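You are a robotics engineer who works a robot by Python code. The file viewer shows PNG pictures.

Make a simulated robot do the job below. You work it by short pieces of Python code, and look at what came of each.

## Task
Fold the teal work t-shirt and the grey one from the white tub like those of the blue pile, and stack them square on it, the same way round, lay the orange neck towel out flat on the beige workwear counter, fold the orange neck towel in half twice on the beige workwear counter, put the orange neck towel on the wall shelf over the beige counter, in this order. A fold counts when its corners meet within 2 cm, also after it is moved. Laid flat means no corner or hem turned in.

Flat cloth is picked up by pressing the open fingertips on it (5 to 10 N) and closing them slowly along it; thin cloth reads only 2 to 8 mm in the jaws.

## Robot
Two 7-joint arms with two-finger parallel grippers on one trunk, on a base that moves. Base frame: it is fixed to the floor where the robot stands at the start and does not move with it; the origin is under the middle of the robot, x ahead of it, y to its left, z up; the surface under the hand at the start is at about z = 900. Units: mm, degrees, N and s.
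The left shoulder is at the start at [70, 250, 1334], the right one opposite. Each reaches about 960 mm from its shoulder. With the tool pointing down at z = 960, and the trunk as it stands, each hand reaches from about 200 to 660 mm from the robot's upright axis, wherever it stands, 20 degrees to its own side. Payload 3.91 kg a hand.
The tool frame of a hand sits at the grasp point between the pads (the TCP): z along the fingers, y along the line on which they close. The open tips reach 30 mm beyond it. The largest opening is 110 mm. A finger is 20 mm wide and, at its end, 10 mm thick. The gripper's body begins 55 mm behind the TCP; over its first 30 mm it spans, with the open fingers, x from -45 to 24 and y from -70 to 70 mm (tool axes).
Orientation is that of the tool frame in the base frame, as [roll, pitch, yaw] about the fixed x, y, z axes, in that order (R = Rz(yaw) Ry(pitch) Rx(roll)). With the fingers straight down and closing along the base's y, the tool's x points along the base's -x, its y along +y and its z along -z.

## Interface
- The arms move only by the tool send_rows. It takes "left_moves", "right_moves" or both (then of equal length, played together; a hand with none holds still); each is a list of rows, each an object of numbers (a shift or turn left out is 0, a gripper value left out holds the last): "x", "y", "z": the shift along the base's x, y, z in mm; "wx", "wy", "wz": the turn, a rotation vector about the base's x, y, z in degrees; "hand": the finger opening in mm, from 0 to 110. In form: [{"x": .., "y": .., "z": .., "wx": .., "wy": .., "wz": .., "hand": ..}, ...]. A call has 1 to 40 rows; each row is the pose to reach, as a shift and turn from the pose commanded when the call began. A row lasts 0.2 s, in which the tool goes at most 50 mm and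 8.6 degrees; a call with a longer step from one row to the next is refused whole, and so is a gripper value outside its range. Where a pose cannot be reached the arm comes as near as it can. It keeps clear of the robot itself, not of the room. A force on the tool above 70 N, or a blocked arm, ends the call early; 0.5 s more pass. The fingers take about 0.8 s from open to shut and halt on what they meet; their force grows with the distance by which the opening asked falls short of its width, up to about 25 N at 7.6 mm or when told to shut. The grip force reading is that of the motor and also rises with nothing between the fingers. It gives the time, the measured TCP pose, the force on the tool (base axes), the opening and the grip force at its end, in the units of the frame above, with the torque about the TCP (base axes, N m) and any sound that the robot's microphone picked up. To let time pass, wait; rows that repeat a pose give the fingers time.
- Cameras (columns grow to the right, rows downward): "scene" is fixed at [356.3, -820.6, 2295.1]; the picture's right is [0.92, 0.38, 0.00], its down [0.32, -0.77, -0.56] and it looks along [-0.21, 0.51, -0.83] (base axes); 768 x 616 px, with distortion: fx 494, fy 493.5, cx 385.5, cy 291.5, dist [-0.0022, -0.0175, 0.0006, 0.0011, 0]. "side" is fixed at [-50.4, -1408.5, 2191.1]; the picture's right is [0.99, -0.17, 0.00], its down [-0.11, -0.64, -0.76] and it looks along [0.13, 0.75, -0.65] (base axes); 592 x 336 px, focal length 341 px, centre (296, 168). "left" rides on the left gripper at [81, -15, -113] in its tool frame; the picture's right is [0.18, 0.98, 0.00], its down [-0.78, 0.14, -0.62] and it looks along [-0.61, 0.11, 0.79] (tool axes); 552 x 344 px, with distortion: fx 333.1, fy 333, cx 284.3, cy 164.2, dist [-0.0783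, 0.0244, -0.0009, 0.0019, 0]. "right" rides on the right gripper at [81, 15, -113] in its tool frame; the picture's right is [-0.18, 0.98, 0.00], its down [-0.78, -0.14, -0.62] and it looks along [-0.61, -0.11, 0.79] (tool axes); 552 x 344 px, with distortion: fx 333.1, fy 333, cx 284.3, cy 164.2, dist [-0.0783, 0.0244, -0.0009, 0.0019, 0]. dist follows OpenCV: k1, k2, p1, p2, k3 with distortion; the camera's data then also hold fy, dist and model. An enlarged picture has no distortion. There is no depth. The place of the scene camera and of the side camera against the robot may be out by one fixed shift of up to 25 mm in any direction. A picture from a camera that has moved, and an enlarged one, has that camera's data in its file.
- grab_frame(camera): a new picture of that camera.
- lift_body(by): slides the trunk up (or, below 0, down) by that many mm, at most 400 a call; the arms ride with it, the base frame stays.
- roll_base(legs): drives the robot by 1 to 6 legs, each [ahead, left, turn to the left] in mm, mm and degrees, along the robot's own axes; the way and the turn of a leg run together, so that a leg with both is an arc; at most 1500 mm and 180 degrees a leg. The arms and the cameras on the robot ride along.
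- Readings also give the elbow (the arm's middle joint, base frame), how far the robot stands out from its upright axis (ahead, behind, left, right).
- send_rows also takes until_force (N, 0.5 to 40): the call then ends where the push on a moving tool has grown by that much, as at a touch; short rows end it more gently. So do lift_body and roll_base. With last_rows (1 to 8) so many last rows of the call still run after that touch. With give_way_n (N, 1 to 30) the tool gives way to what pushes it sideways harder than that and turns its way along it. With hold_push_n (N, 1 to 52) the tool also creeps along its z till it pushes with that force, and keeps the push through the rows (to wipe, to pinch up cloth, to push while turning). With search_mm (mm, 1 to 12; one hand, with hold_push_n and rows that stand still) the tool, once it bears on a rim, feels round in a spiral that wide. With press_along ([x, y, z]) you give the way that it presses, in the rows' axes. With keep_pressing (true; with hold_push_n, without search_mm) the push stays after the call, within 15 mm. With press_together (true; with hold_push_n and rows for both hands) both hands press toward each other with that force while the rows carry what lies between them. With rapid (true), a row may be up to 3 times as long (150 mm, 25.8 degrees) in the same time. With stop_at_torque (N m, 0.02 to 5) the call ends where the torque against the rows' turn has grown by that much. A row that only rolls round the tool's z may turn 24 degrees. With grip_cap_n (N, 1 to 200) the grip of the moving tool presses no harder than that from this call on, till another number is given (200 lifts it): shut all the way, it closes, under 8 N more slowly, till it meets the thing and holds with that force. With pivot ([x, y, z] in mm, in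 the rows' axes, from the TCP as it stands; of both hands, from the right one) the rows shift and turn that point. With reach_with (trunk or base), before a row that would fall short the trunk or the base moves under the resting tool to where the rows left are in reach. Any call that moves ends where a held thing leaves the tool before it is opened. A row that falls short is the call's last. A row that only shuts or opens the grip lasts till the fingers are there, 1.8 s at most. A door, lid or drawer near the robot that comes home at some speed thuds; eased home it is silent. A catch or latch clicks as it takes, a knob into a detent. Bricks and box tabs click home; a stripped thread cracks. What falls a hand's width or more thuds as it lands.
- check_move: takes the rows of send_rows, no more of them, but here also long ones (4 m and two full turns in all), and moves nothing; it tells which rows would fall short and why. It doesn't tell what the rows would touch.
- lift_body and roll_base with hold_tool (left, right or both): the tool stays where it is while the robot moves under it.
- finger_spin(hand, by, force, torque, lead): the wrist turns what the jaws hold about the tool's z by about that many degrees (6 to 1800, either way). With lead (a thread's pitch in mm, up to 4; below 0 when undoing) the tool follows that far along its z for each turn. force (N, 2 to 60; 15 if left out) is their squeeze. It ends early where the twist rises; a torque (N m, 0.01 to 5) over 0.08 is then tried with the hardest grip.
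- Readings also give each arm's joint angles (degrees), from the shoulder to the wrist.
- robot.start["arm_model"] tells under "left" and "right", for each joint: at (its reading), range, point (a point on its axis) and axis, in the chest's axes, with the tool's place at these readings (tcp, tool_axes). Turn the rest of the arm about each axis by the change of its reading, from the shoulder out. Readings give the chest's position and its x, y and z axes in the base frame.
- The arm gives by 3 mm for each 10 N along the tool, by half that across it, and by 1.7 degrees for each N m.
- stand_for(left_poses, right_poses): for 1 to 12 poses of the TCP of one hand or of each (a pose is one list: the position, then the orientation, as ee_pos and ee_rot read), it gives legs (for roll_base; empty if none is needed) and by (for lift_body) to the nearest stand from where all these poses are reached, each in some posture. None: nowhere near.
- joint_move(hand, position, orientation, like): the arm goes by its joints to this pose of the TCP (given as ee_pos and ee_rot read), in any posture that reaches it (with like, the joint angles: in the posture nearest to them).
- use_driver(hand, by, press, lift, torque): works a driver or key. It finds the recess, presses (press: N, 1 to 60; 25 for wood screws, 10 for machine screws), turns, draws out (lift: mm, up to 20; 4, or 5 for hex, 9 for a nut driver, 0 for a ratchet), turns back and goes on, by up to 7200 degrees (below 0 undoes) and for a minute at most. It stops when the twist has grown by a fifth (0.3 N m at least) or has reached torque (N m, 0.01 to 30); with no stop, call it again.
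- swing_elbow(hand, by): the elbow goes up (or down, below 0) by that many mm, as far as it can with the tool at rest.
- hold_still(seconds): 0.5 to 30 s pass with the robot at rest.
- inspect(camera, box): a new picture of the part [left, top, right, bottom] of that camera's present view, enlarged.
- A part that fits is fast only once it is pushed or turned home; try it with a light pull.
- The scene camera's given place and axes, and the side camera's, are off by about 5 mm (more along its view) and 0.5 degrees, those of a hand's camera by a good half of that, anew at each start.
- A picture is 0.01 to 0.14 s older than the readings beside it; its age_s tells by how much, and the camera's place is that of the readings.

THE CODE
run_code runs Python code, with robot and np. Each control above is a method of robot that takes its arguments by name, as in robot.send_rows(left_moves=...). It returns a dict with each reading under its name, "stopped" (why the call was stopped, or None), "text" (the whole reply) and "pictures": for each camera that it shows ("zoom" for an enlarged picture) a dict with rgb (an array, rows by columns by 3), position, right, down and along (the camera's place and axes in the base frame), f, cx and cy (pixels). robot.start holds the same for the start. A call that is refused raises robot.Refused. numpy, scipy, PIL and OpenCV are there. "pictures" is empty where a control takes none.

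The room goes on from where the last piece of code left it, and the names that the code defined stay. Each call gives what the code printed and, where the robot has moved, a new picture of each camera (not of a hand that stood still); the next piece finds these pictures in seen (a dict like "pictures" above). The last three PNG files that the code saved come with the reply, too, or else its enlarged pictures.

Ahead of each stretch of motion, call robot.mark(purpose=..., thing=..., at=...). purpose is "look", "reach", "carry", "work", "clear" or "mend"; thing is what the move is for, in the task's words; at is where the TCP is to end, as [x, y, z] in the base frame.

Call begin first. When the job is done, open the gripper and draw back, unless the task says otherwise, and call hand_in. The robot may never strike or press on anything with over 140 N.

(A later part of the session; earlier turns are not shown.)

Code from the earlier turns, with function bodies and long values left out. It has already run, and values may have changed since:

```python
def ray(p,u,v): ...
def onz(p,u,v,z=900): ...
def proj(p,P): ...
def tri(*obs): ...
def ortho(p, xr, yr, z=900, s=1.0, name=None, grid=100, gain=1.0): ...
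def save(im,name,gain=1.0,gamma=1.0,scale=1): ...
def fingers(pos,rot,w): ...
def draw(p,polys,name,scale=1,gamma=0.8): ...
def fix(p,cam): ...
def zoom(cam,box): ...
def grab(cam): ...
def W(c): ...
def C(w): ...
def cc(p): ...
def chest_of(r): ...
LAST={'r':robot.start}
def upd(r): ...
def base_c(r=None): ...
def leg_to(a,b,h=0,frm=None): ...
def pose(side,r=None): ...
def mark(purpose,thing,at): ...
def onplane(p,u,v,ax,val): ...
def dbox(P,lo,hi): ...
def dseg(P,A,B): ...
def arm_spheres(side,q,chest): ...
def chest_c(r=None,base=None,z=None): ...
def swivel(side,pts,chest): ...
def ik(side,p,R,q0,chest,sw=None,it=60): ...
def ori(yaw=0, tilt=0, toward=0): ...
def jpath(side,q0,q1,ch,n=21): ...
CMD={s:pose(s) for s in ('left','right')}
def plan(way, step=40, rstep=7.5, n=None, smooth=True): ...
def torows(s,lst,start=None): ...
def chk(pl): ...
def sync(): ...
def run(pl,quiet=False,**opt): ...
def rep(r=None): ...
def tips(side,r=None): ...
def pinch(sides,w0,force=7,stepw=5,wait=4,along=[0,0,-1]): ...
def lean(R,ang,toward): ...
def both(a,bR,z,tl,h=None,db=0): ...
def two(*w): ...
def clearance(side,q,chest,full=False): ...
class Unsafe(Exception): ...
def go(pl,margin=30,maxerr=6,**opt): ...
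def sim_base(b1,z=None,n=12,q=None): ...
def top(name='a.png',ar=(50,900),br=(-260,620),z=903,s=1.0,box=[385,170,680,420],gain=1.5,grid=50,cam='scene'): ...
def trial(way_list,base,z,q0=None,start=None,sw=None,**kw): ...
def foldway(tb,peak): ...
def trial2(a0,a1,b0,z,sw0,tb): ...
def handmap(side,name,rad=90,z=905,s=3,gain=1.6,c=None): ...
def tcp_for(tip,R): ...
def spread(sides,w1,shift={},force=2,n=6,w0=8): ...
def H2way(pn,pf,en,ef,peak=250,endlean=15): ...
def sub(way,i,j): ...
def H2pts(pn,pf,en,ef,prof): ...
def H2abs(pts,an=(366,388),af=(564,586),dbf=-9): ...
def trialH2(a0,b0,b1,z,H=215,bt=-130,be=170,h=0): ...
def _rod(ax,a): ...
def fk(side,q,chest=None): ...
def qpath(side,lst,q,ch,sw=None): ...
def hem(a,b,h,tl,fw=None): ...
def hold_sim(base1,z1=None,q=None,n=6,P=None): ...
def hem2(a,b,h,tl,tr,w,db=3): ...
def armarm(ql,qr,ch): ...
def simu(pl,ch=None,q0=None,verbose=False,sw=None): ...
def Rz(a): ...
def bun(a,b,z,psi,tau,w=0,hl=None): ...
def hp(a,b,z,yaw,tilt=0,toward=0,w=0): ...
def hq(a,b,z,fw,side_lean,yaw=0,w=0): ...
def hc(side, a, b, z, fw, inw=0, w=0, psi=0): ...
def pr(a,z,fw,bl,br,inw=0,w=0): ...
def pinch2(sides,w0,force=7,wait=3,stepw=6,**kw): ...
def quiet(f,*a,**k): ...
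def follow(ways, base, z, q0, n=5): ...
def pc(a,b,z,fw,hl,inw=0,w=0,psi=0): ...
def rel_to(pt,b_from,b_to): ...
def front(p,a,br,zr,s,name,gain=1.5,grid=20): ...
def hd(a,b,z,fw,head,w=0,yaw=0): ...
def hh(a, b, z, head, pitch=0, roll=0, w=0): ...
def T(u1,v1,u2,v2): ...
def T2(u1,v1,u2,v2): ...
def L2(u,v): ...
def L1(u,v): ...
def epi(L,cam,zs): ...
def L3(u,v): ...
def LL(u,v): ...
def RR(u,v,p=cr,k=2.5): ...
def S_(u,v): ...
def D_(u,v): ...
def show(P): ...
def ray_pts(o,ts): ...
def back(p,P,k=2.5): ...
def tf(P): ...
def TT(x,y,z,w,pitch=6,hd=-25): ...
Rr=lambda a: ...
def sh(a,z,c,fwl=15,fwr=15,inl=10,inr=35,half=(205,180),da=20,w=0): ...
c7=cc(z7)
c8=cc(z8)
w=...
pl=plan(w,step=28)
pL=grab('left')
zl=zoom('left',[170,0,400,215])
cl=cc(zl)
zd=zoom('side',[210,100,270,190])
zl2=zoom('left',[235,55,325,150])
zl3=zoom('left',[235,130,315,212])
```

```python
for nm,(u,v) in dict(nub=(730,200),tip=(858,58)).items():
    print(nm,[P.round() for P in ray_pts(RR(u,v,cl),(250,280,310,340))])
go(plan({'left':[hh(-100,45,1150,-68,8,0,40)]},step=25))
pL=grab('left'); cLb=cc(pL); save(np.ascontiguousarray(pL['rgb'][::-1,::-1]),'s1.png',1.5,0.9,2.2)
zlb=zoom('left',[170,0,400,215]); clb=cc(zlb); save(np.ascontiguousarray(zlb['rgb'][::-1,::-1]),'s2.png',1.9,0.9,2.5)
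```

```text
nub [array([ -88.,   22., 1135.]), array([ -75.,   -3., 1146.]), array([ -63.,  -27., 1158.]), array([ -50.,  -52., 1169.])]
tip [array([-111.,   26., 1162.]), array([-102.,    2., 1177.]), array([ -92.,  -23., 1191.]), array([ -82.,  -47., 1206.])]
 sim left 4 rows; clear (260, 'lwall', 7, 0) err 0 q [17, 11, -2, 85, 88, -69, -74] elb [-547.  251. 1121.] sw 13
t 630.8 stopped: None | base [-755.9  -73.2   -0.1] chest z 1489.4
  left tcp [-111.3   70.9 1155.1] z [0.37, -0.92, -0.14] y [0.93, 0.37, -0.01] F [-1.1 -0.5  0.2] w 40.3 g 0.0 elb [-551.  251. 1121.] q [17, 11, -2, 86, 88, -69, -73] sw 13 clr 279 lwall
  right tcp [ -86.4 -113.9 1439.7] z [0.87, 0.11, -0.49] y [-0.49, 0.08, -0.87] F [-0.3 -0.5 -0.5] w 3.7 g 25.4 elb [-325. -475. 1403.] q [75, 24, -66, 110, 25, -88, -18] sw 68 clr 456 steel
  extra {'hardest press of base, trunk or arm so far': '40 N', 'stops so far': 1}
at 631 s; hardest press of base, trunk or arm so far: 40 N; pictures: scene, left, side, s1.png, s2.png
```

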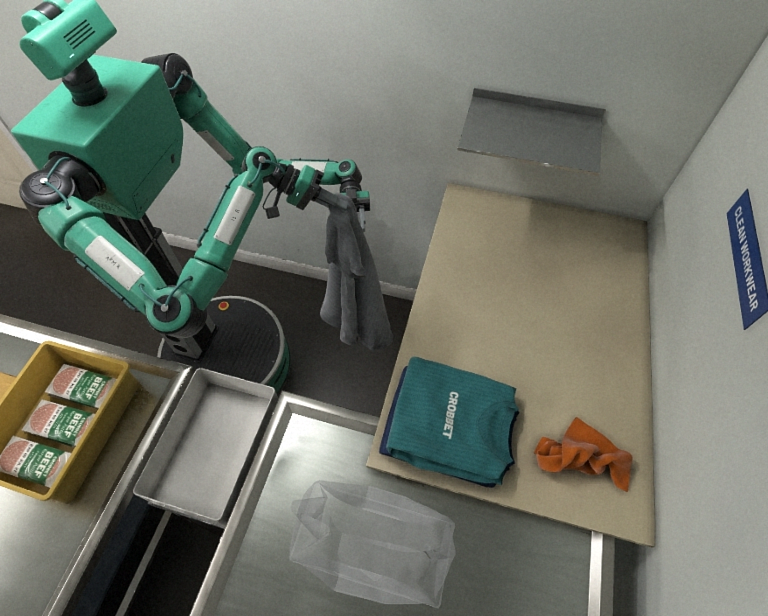

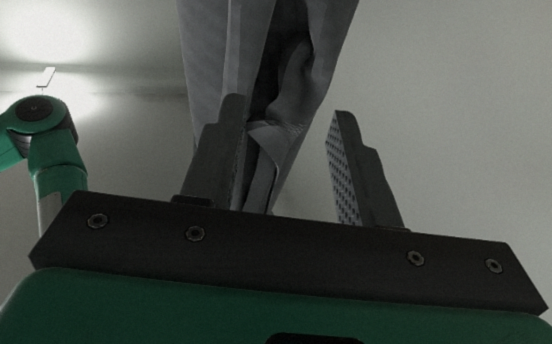

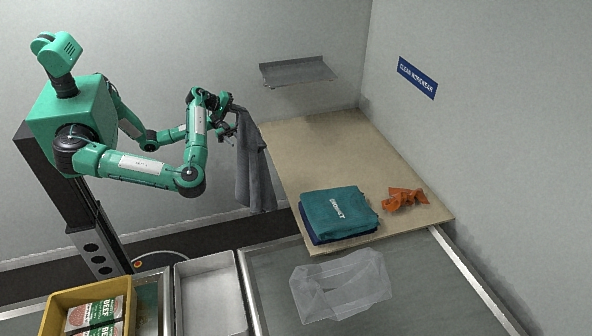

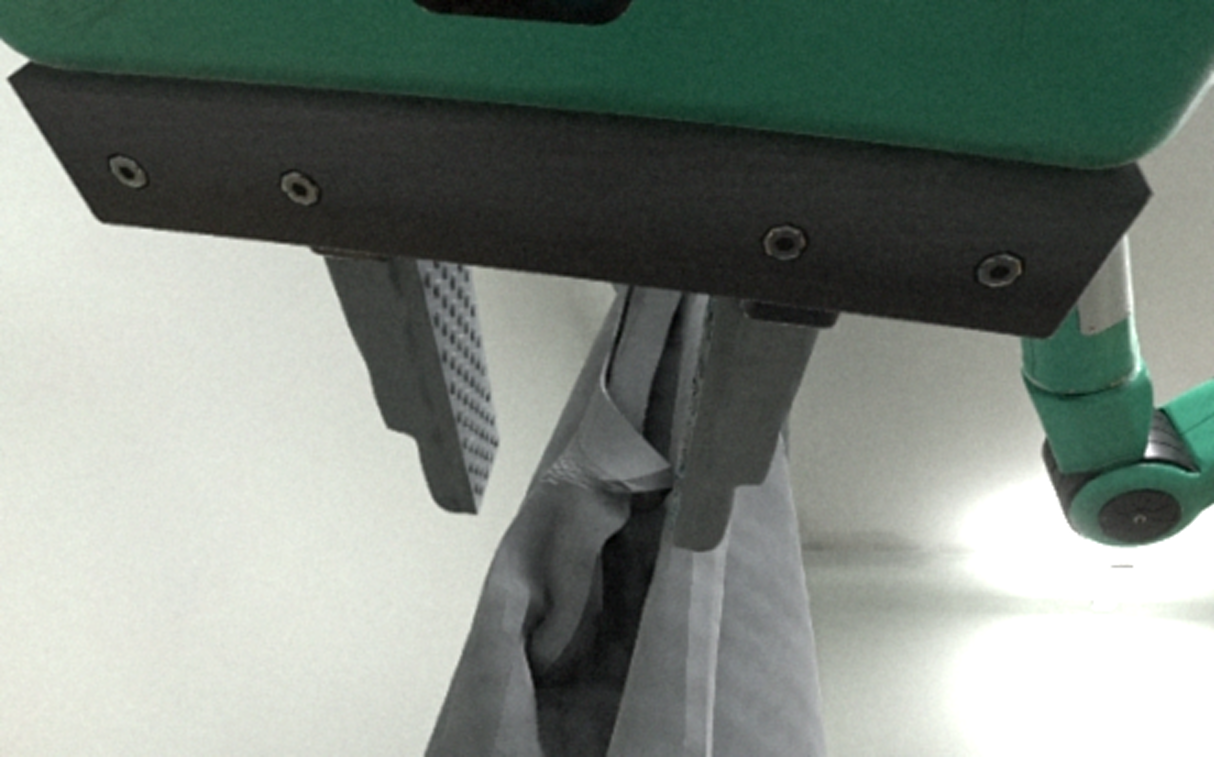

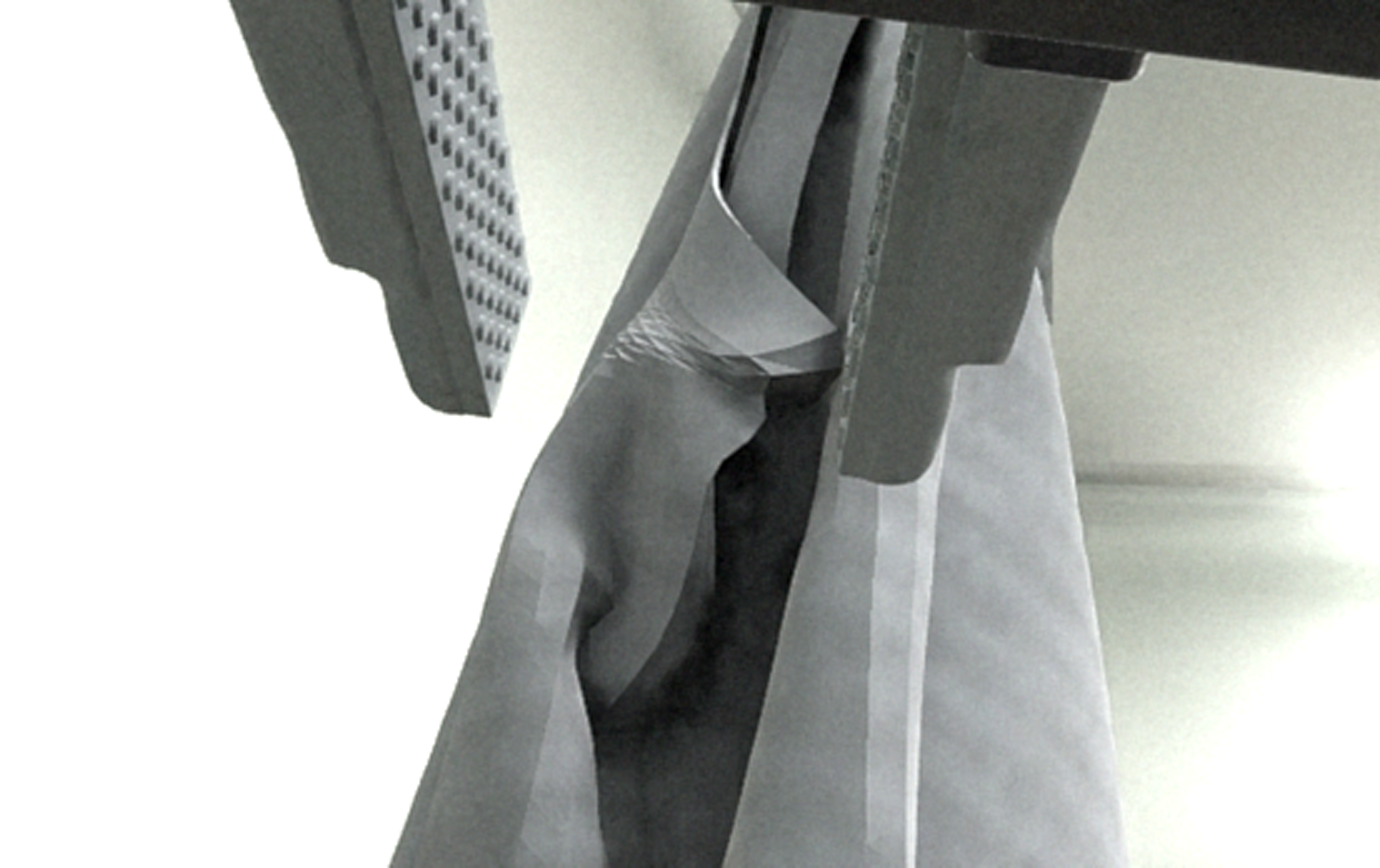

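```python
Rl=CMD['left'][1]; tp=tips('left')
for nm,(a,b) in dict(necktip=((857,57),(838,328)),bandseam=((792,78),(752,357)),nubtop=((804,122),(766,418)),nub2=((765,165),(718,470)),nubbot=((692,340),(608,706)),frontb=((633,228),(545,553)),frontb2=((632,278),(537,615)),crk=((668,295),(580,640)),wr=((690,70),(612,350))).items():
    P,e=tri(RR(*a,cl),RR(*b,clb)); print(nm,P.round(),round(e[0],1),'tool',tf(P))
# back roll edge by line match
g3=np.array([(860,60),(830,220),(795,360),(760,480),(720,610)],float)
for u,v in ((828,420),(805,540),(780,670),(750,800)):
    best=None
    for t in np.arange(180,360,1.):
        P=ray_pts(RR(u,v,clb),[t])[0]; uv=back(cl,P)
        e=abs(np.interp(uv[1],g3[:,1],g3[:,0])-uv[0])
        if best is None or e<best[0]: best=(round(e,1),t,P.round(),tf(P))
    print((u,v),best)
```

```text
necktip [ -89.  -30. 1196.] 0.5 tool [-55. -17.  65.]
bandseam [ -78.  -19. 1185.] 0.3 tool [-43.  -3.  61.]
nubtop [ -82.  -20. 1173.] 0.3 tool [-31.  -7.  61.]
nub2 [ -72.  -26. 1166.] 0.5 tool [-25.   1.  73.]
nubbot [ -56.  -33. 1125.] 0.1 tool [14. 12. 90.]
frontb [ -44.  -19. 1147.] 0.8 tool [-7. 29. 78.]
frontb2 [ -41.  -27. 1138.] 0.3 tool [ 1. 29. 89.]
crk [ -49.  -30. 1135.] 0.0 tool [ 4. 20. 89.]
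wr [ -64.    4. 1175.] 0.2 tool [-31.  19.  46.]
(828, 420) (np.float64(0.4), np.float64(180.0), array([-111.,   24., 1155.]), array([ -6., -17.,  13.]))
(805, 540) (np.float64(1.1), np.float64(180.0), array([-108.,   20., 1140.]), array([  8., -16.,  20.]))
(780, 670) (np.float64(4.2), np.float64(180.0), array([-106.,   16., 1124.]), array([ 24., -16.,  26.]))
(750, 800) (np.float64(5.8), np.float64(183.0), array([-103.,   12., 1108.]), array([ 38., -14.,  34.]))
at 631 s; hardest press of base, trunk or arm so far: 40 N; pictures: none, as the robot has not moved
```

```python
def TT(x,y,z,w,pitch=8,hd=-68):
    p=tp+Rl@np.array([x,y,z]); return hh(p[0],p[1],p[2],hd,pitch,0,w)
go(plan({'left':[TT(-8,17,25,44),TT(-14,17,65,44),TT(-16,16,94,44)]},step=16),quiet=True)
pL=grab('left'); save(np.ascontiguousarray(pL['rgb'][::-1,::-1]),'s1.png',1.9,0.9,2.2)
```

```text
sim left 7 rows; clear (266, 'counter', 19, 6) err 0 q [25, 4, -7, 76, 83, -64, -74] elb [-497.  201. 1136.] sw 8
at 634 s; hardest press of base, trunk or arm so far: 40 N; pictures: scene, left, side, s1.png
```

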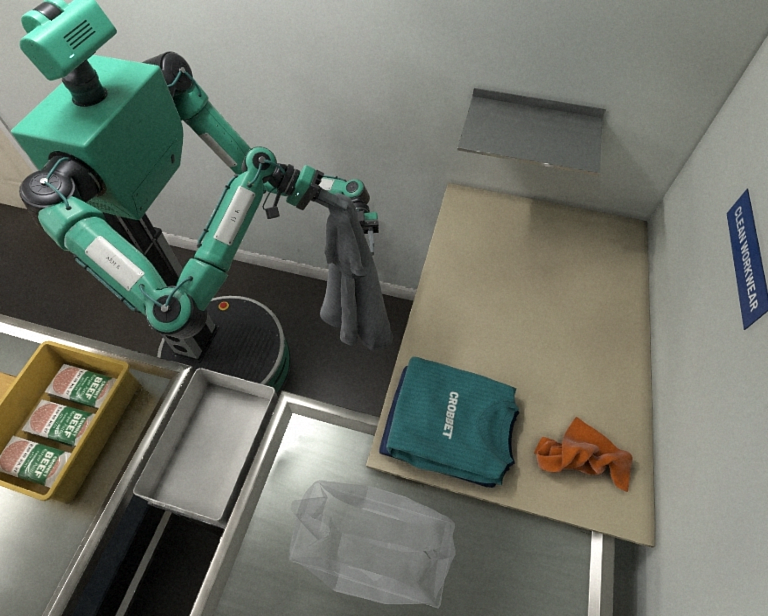

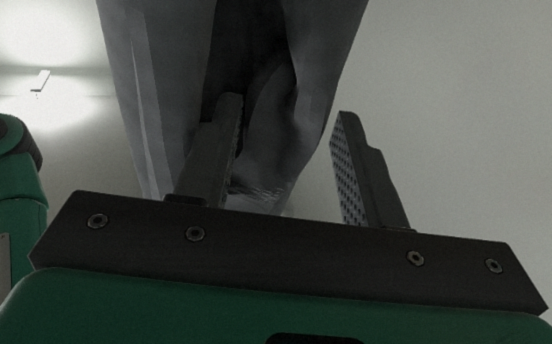

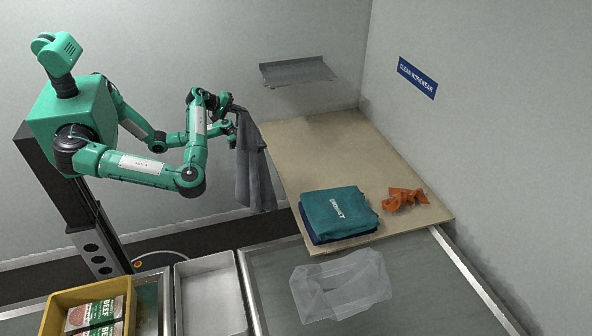

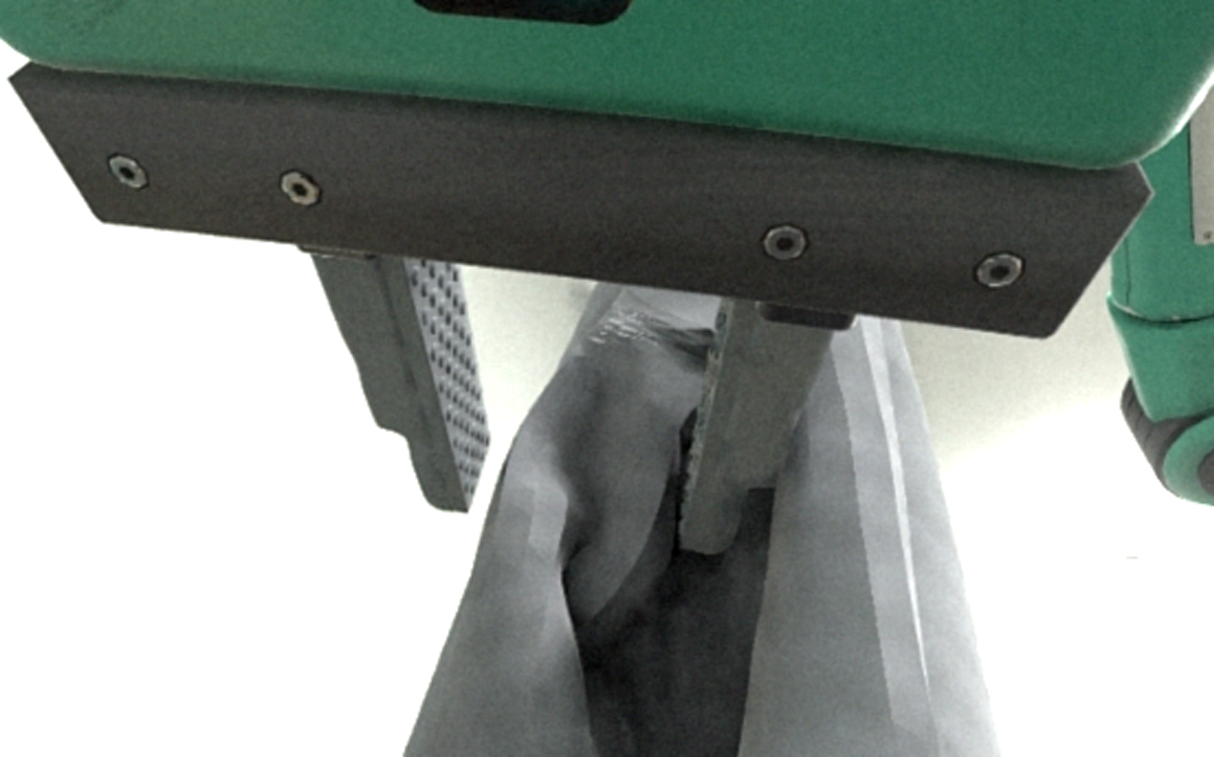

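```python
go(plan({'left':[TT(-16,16,102,20),TT(-16,16,103,0)]},n=4),quiet=True,grip_cap_n=20)
print(LAST['r']['left_width'],LAST['r']['left_grip_force'])
go(plan({'left':[hh(-65,30,1180,-70,5,0,0),hh(-65,100,1245,-75,5,0,0)]},step=22))
pL=grab('left'); save(np.ascontiguousarray(pL['rgb'][::-1,::-1]),'s1.png',1.7,0.9,2.2)
zs=zoom('scene',[320,150,420,280]); cs=cc(zs); save(zs['rgb'],'s2.png',1.7,0.9,1.5)
zd=zoom('side',[215,95,280,170]); cd=cc(zd); save(zd['rgb'],'s3.png',1.4,0.9,2.4)
```

```text
sim left 4 rows; clear (262, 'counter', 19, 2) err 0 q [26, 4, -8, 75, 83, -63, -74] elb [-493.  197. 1138.] sw 8
3.3 21.8
 sim left 9 rows; clear (196, 'shelf', 17, 8) err 0 q [29, 16, 0, 79, 96, -81, -70] elb [-478.  286. 1165.] sw 15
t 639.4 stopped: None | base [-755.9  -73.2   -0.1] chest z 1490.1
  left tcp [ -73.2  128.8 1247.8] z [0.26, -0.96, -0.09] y [0.97, 0.26, 0.0] F [-1.1 -0.1  0.2] w 3.3 g 22.7 elb [-482.  284. 1163.] q [29, 16, 1, 80, 96, -81, -70] sw 14 clr 199 shelf
  right tcp [ -86.3 -113.4 1439.8] z [0.87, 0.11, -0.49] y [-0.49, 0.08, -0.87] F [-0.6  0.2 -0.3] w 3.7 g 24.7 elb [-325. -475. 1404.] q [75, 24, -66, 111, 25, -88, -18] sw 68 clr 457 steel
  extra {'hardest press of base, trunk or arm so far': '40 N', 'stops so far': 1}
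at 643 s; hardest press of base, trunk or arm so far: 40 N; pictures: scene, left, side, s1.png, s2.png, s3.png
```

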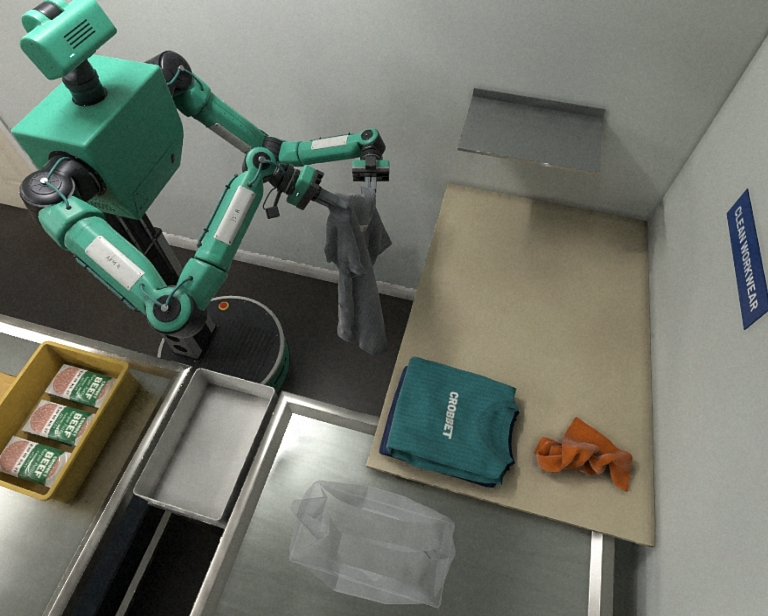

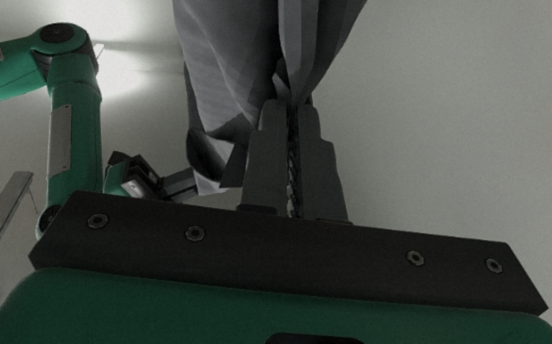

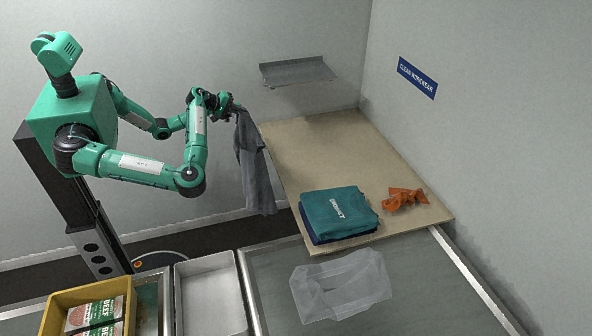

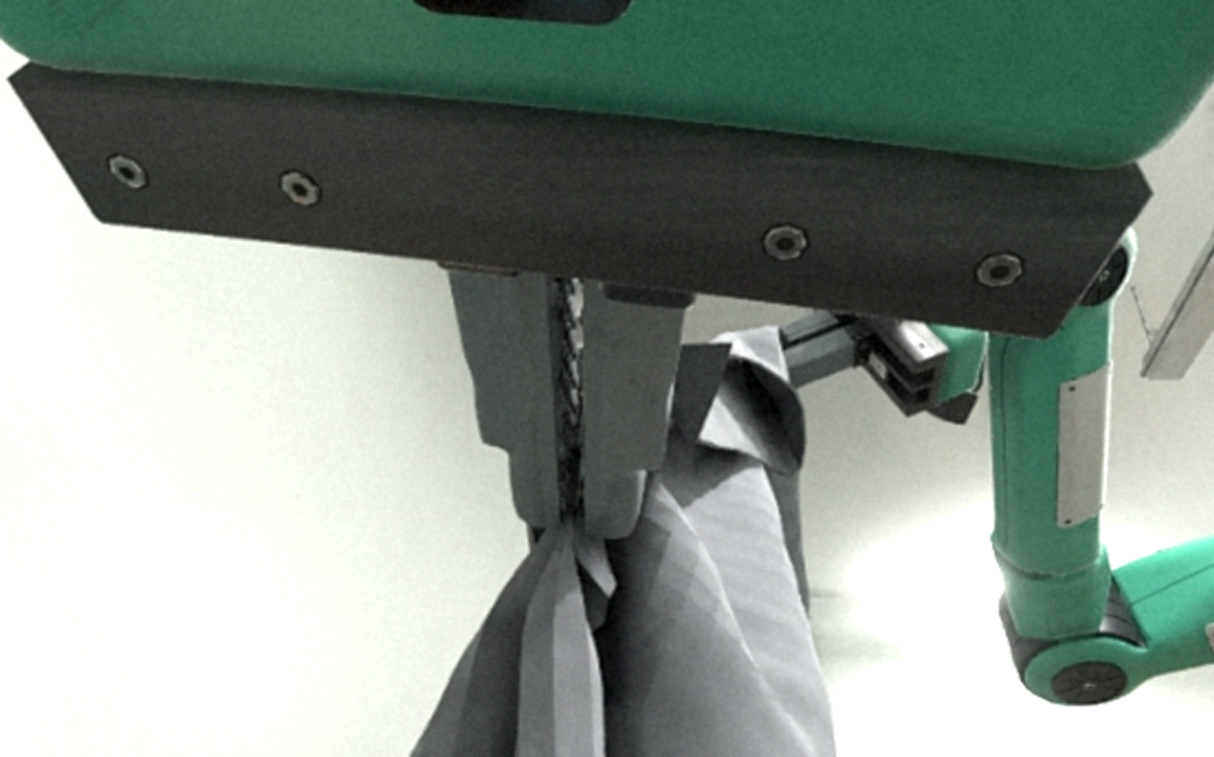

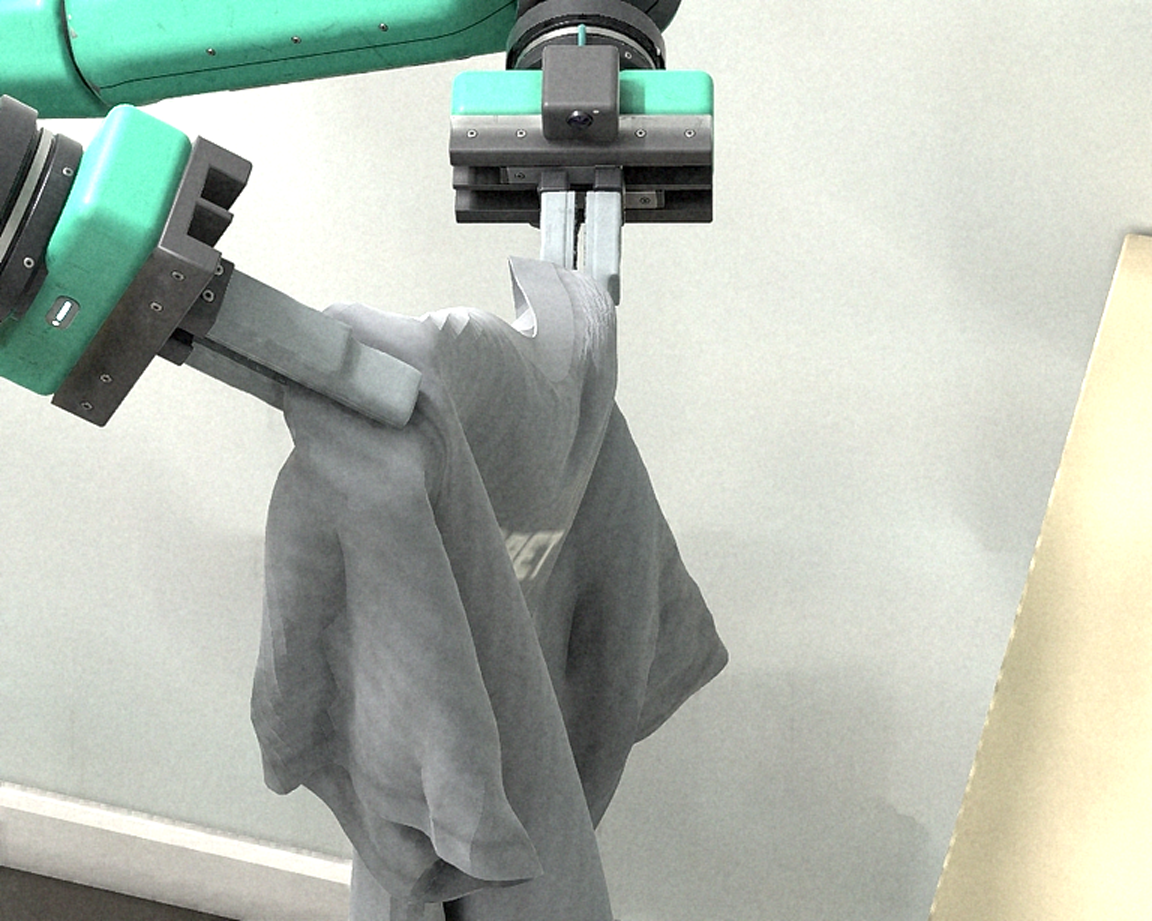

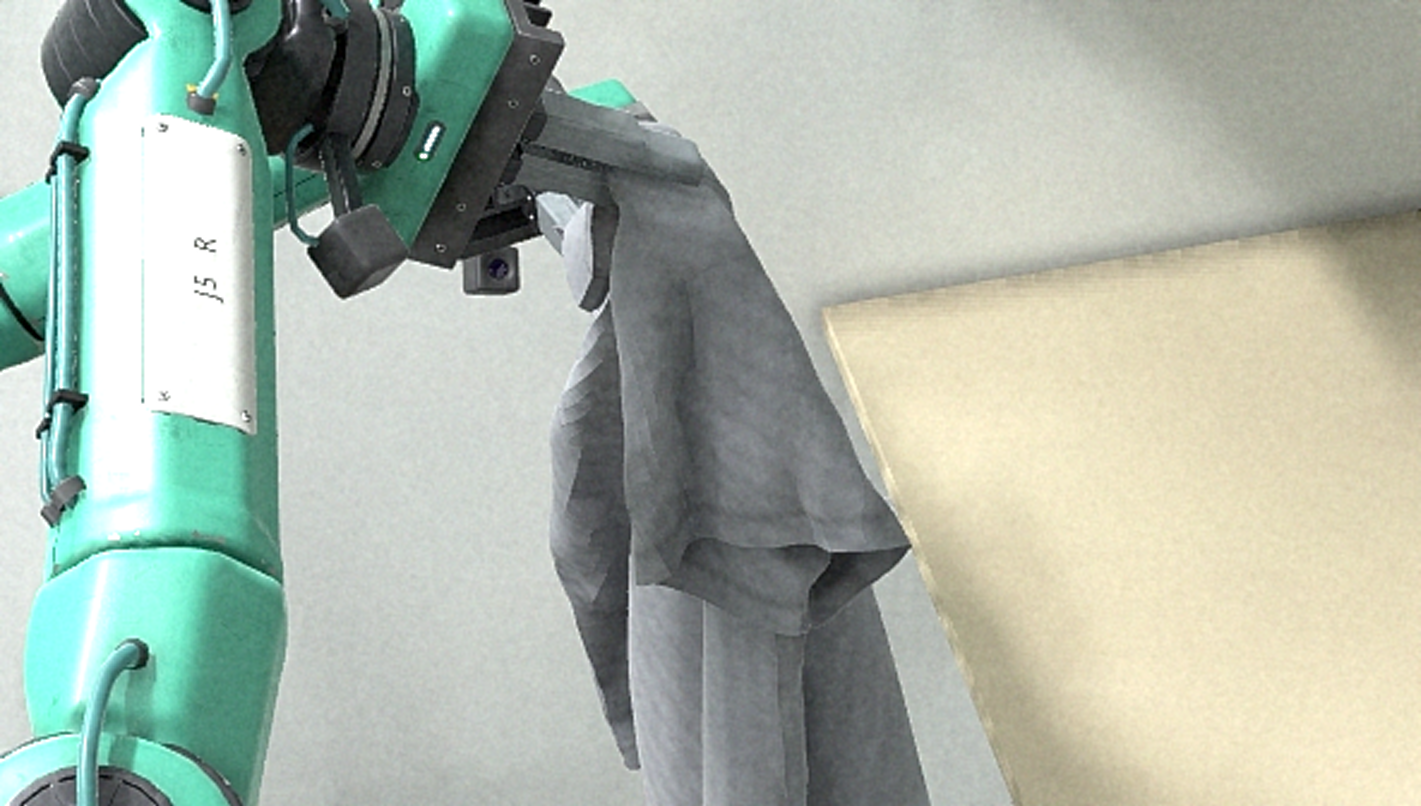

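```python
w=two((hh(-45,150,1230,-55,30,20,0),hc('right',-50,-105,1320,45,25,0,-5)),(hc('left',10,195,1190,30,25,0,0),hc('right',-25,-88,1170,28,35,0,0)))
pl=plan(w,step=25)
for a,b in zip(pl['left'],pl['right']):
    ta=a[0]+30*a[1][:,2]; tb=b[0]+30*b[1][:,2]; print(round(np.linalg.norm(ta-tb)),end=' ')
print()
out=trial([w],base_c(),1490)
print(sim_base((-300,-73,0),1300,q=out))
```

```text
274 271 270 270 270 271 273 276 279 282 286 
 sim left 10 rows; clear (143, 'shelf', 17, 9) err 0 q [43, 29, -22, 79, 56, -77, -81] elb [-432.  362. 1243.] sw 36
 sim right 10 rows; clear (299, 'pile', 19, 9) err 0 q [58, 25, -65, 81, 67, -52, -53] elb [-369. -478. 1305.] sw 64
 sim base {'left': (47, 'shelf', 14, np.float64(1.0)), 'right': (41, 'pile', 19, np.float64(0.45))}
40.88806989499585
at 643 s; hardest press of base, trunk or arm so far: 40 N; pictures: none, as the robot has not moved
```

```python
mark('carry','grey work t-shirt',(450,205,1000))
w=two((hh(-45,150,1220,-55,30,20,0),hc('right',-50,-105,1320,45,25,0,-5)),(hc('left',10,195,1165,30,25,0,0),hc('right',-25,-88,1172,28,32,0,0)))
go(plan(w,step=25),margin=60)
print(sim_base((-320,-73,0),1300))
r=upd(robot.lift_body(by=-190)); sync(); rep()
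zs=zoom('scene',[320,170,450,380]); cs=cc(zs); save(zs['rgb'],'s2.png',1.7,0.9,1.5)
```

```text
sim left 11 rows; clear (143, 'shelf', 17, 10) err 0 q [41, 28, -22, 78, 56, -75, -83] elb [-438.  359. 1232.] sw 36
 sim right 11 rows; clear (309, 'pile', 19, 10) err 0 q [59, 25, -65, 83, 63, -54, -49] elb [-362. -477. 1308.] sw 64
t 646.3 stopped: None | base [-755.9  -73.2   -0.1] chest z 1489.9
  left tcp [  -4.4  208.1 1188.4] z [0.46, -0.42, -0.78] y [0.87, 0.0, 0.5] F [-0.8  0.4 -0.6] w 3.3 g 22.5 elb [-443.  361. 1232.] q [40, 29, -21, 79, 56, -75, -82] sw 37 clr 145 shelf
  right tcp [ -37.6 -103.9 1194.4] z [0.4, 0.53, -0.75] y [-0.88, 0.0, -0.47] F [-0.2 -0.4 -0.7] w 3.7 g 25.2 elb [-366. -480. 1307.] q [59, 25, -65, 84, 62, -55, -47] sw 64 clr 314 pile
  extra {'hardest press of base, trunk or arm so far': '40 N', 'stops so far': 1}
 sim base {'left': (66, 'shelf', 14, np.float64(1.0)), 'right': (53, 'pile', 19, np.float64(0.82))}
53.493902263836844
t 649.6 stopped: None | base [-755.9  -73.2   -0.1] chest z 1300.4
  left tcp [ -3.9 208.  999.2] z [0.45, -0.42, -0.78] y [0.87, 0.0, 0.5] F [-0.4 -0.3 -0.1] w 3.3 g 22.9 elb [-442.  358. 1042.] q [40, 29, -21, 79, 56, -76, -82] sw 36 clr 170 lwall
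  right tcp [ -36.9 -104.  1005.1] z [0.4, 0.53, -0.75] y [-0.88, 0.0, -0.47] F [-0.5  0.2 -0.7] w 3.7 g 25.6 elb [-365. -481. 1119.] q [59, 25, -66, 84, 62, -54, -47] sw 64 clr 172 steel
  extra {'hardest press of base, trunk or arm so far': '40 N', 'stops so far': 1}
at 650 s; hardest press of base, trunk or arm so far: 40 N; pictures: scene, right, left, side, s2.png
```

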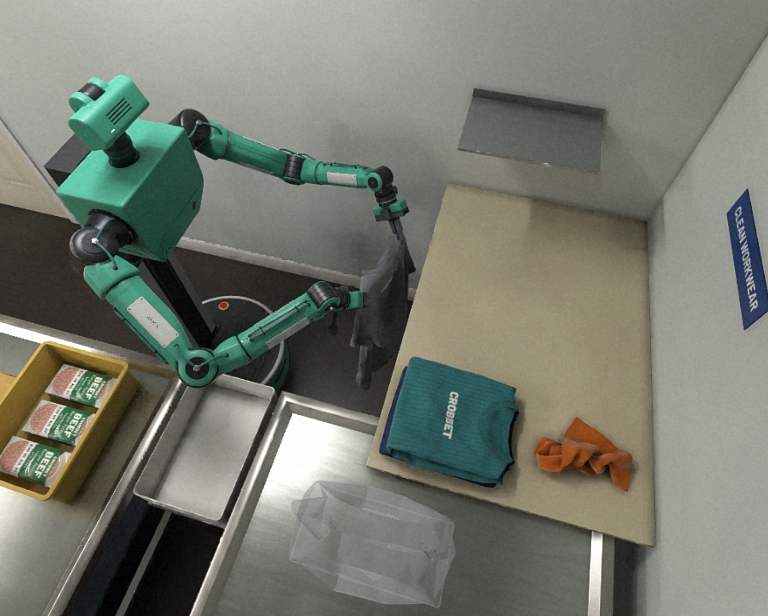

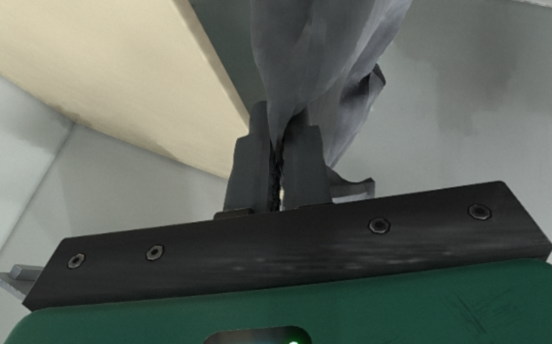

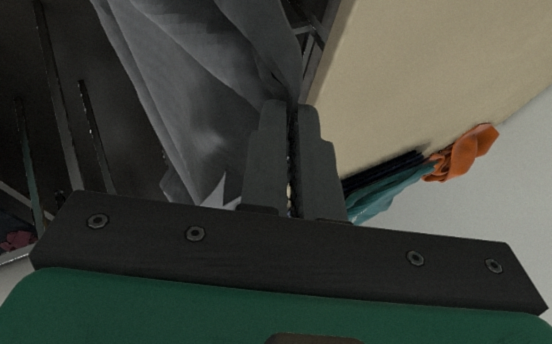

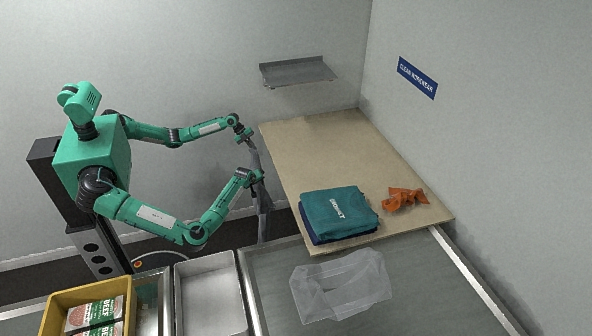

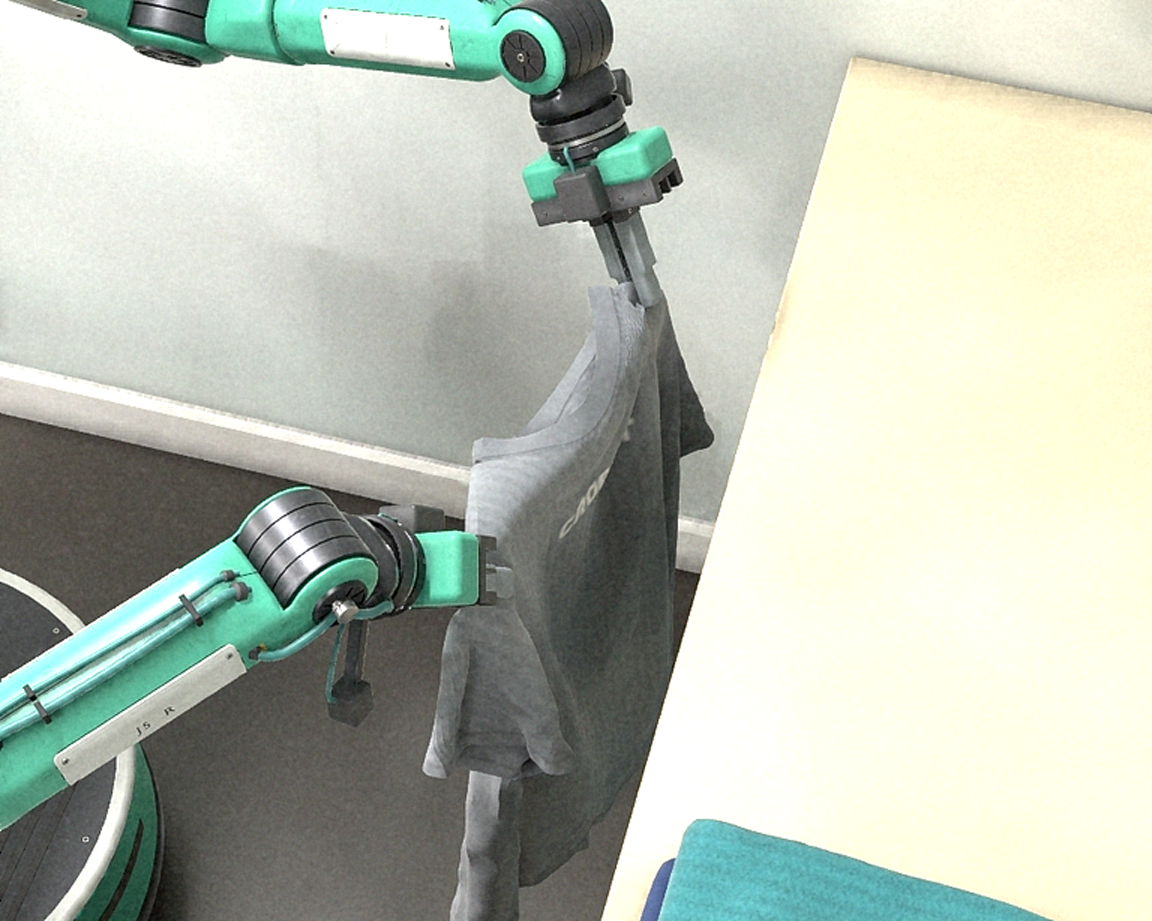

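```python
r=upd(robot.roll_base(legs=[leg_to(-325,-73,0)])); sync(); rep()
top('s1.png',(0,700),(-300,600),905,1.3,[350,170,640,420])
zs=zoom('scene',[390,190,560,380]); cs=cc(zs); save(zs['rgb'],'s2.png',1.4,0.9,1.5)
zd=zoom('side',[245,100,345,210]); cd=cc(zd); save(zd['rgb'],'s3.png',1.3,0.9,2.4)
```

```text
t 653.8 stopped: None | base [-330.3  -73.9   -0.2] chest z 1300.7
  left tcp [422.4 206.3 999. ] z [0.45, -0.43, -0.78] y [0.87, 0.0, 0.5] F [-1.4 -0.1  0.1] w 3.3 g 22.7 elb [ -15.  358. 1042.] q [40, 28, -21, 79, 56, -76, -82] sw 36 clr 68 shelf
  right tcp [ 388.7 -105.9 1005.4] z [0.41, 0.53, -0.75] y [-0.88, 0.01, -0.48] F [-0.8  0.3  0.1] w 3.7 g 25.1 elb [  61. -482. 1119.] q [59, 25, -66, 84, 62, -54, -47] sw 64 clr 54 pile
  extra {'hardest press of base, trunk or arm so far': '40 N', 'stops so far': 1}
at 656 s; hardest press of base, trunk or arm so far: 40 N; pictures: scene, right, left, side, s1.png, s2.png, s3.png
```

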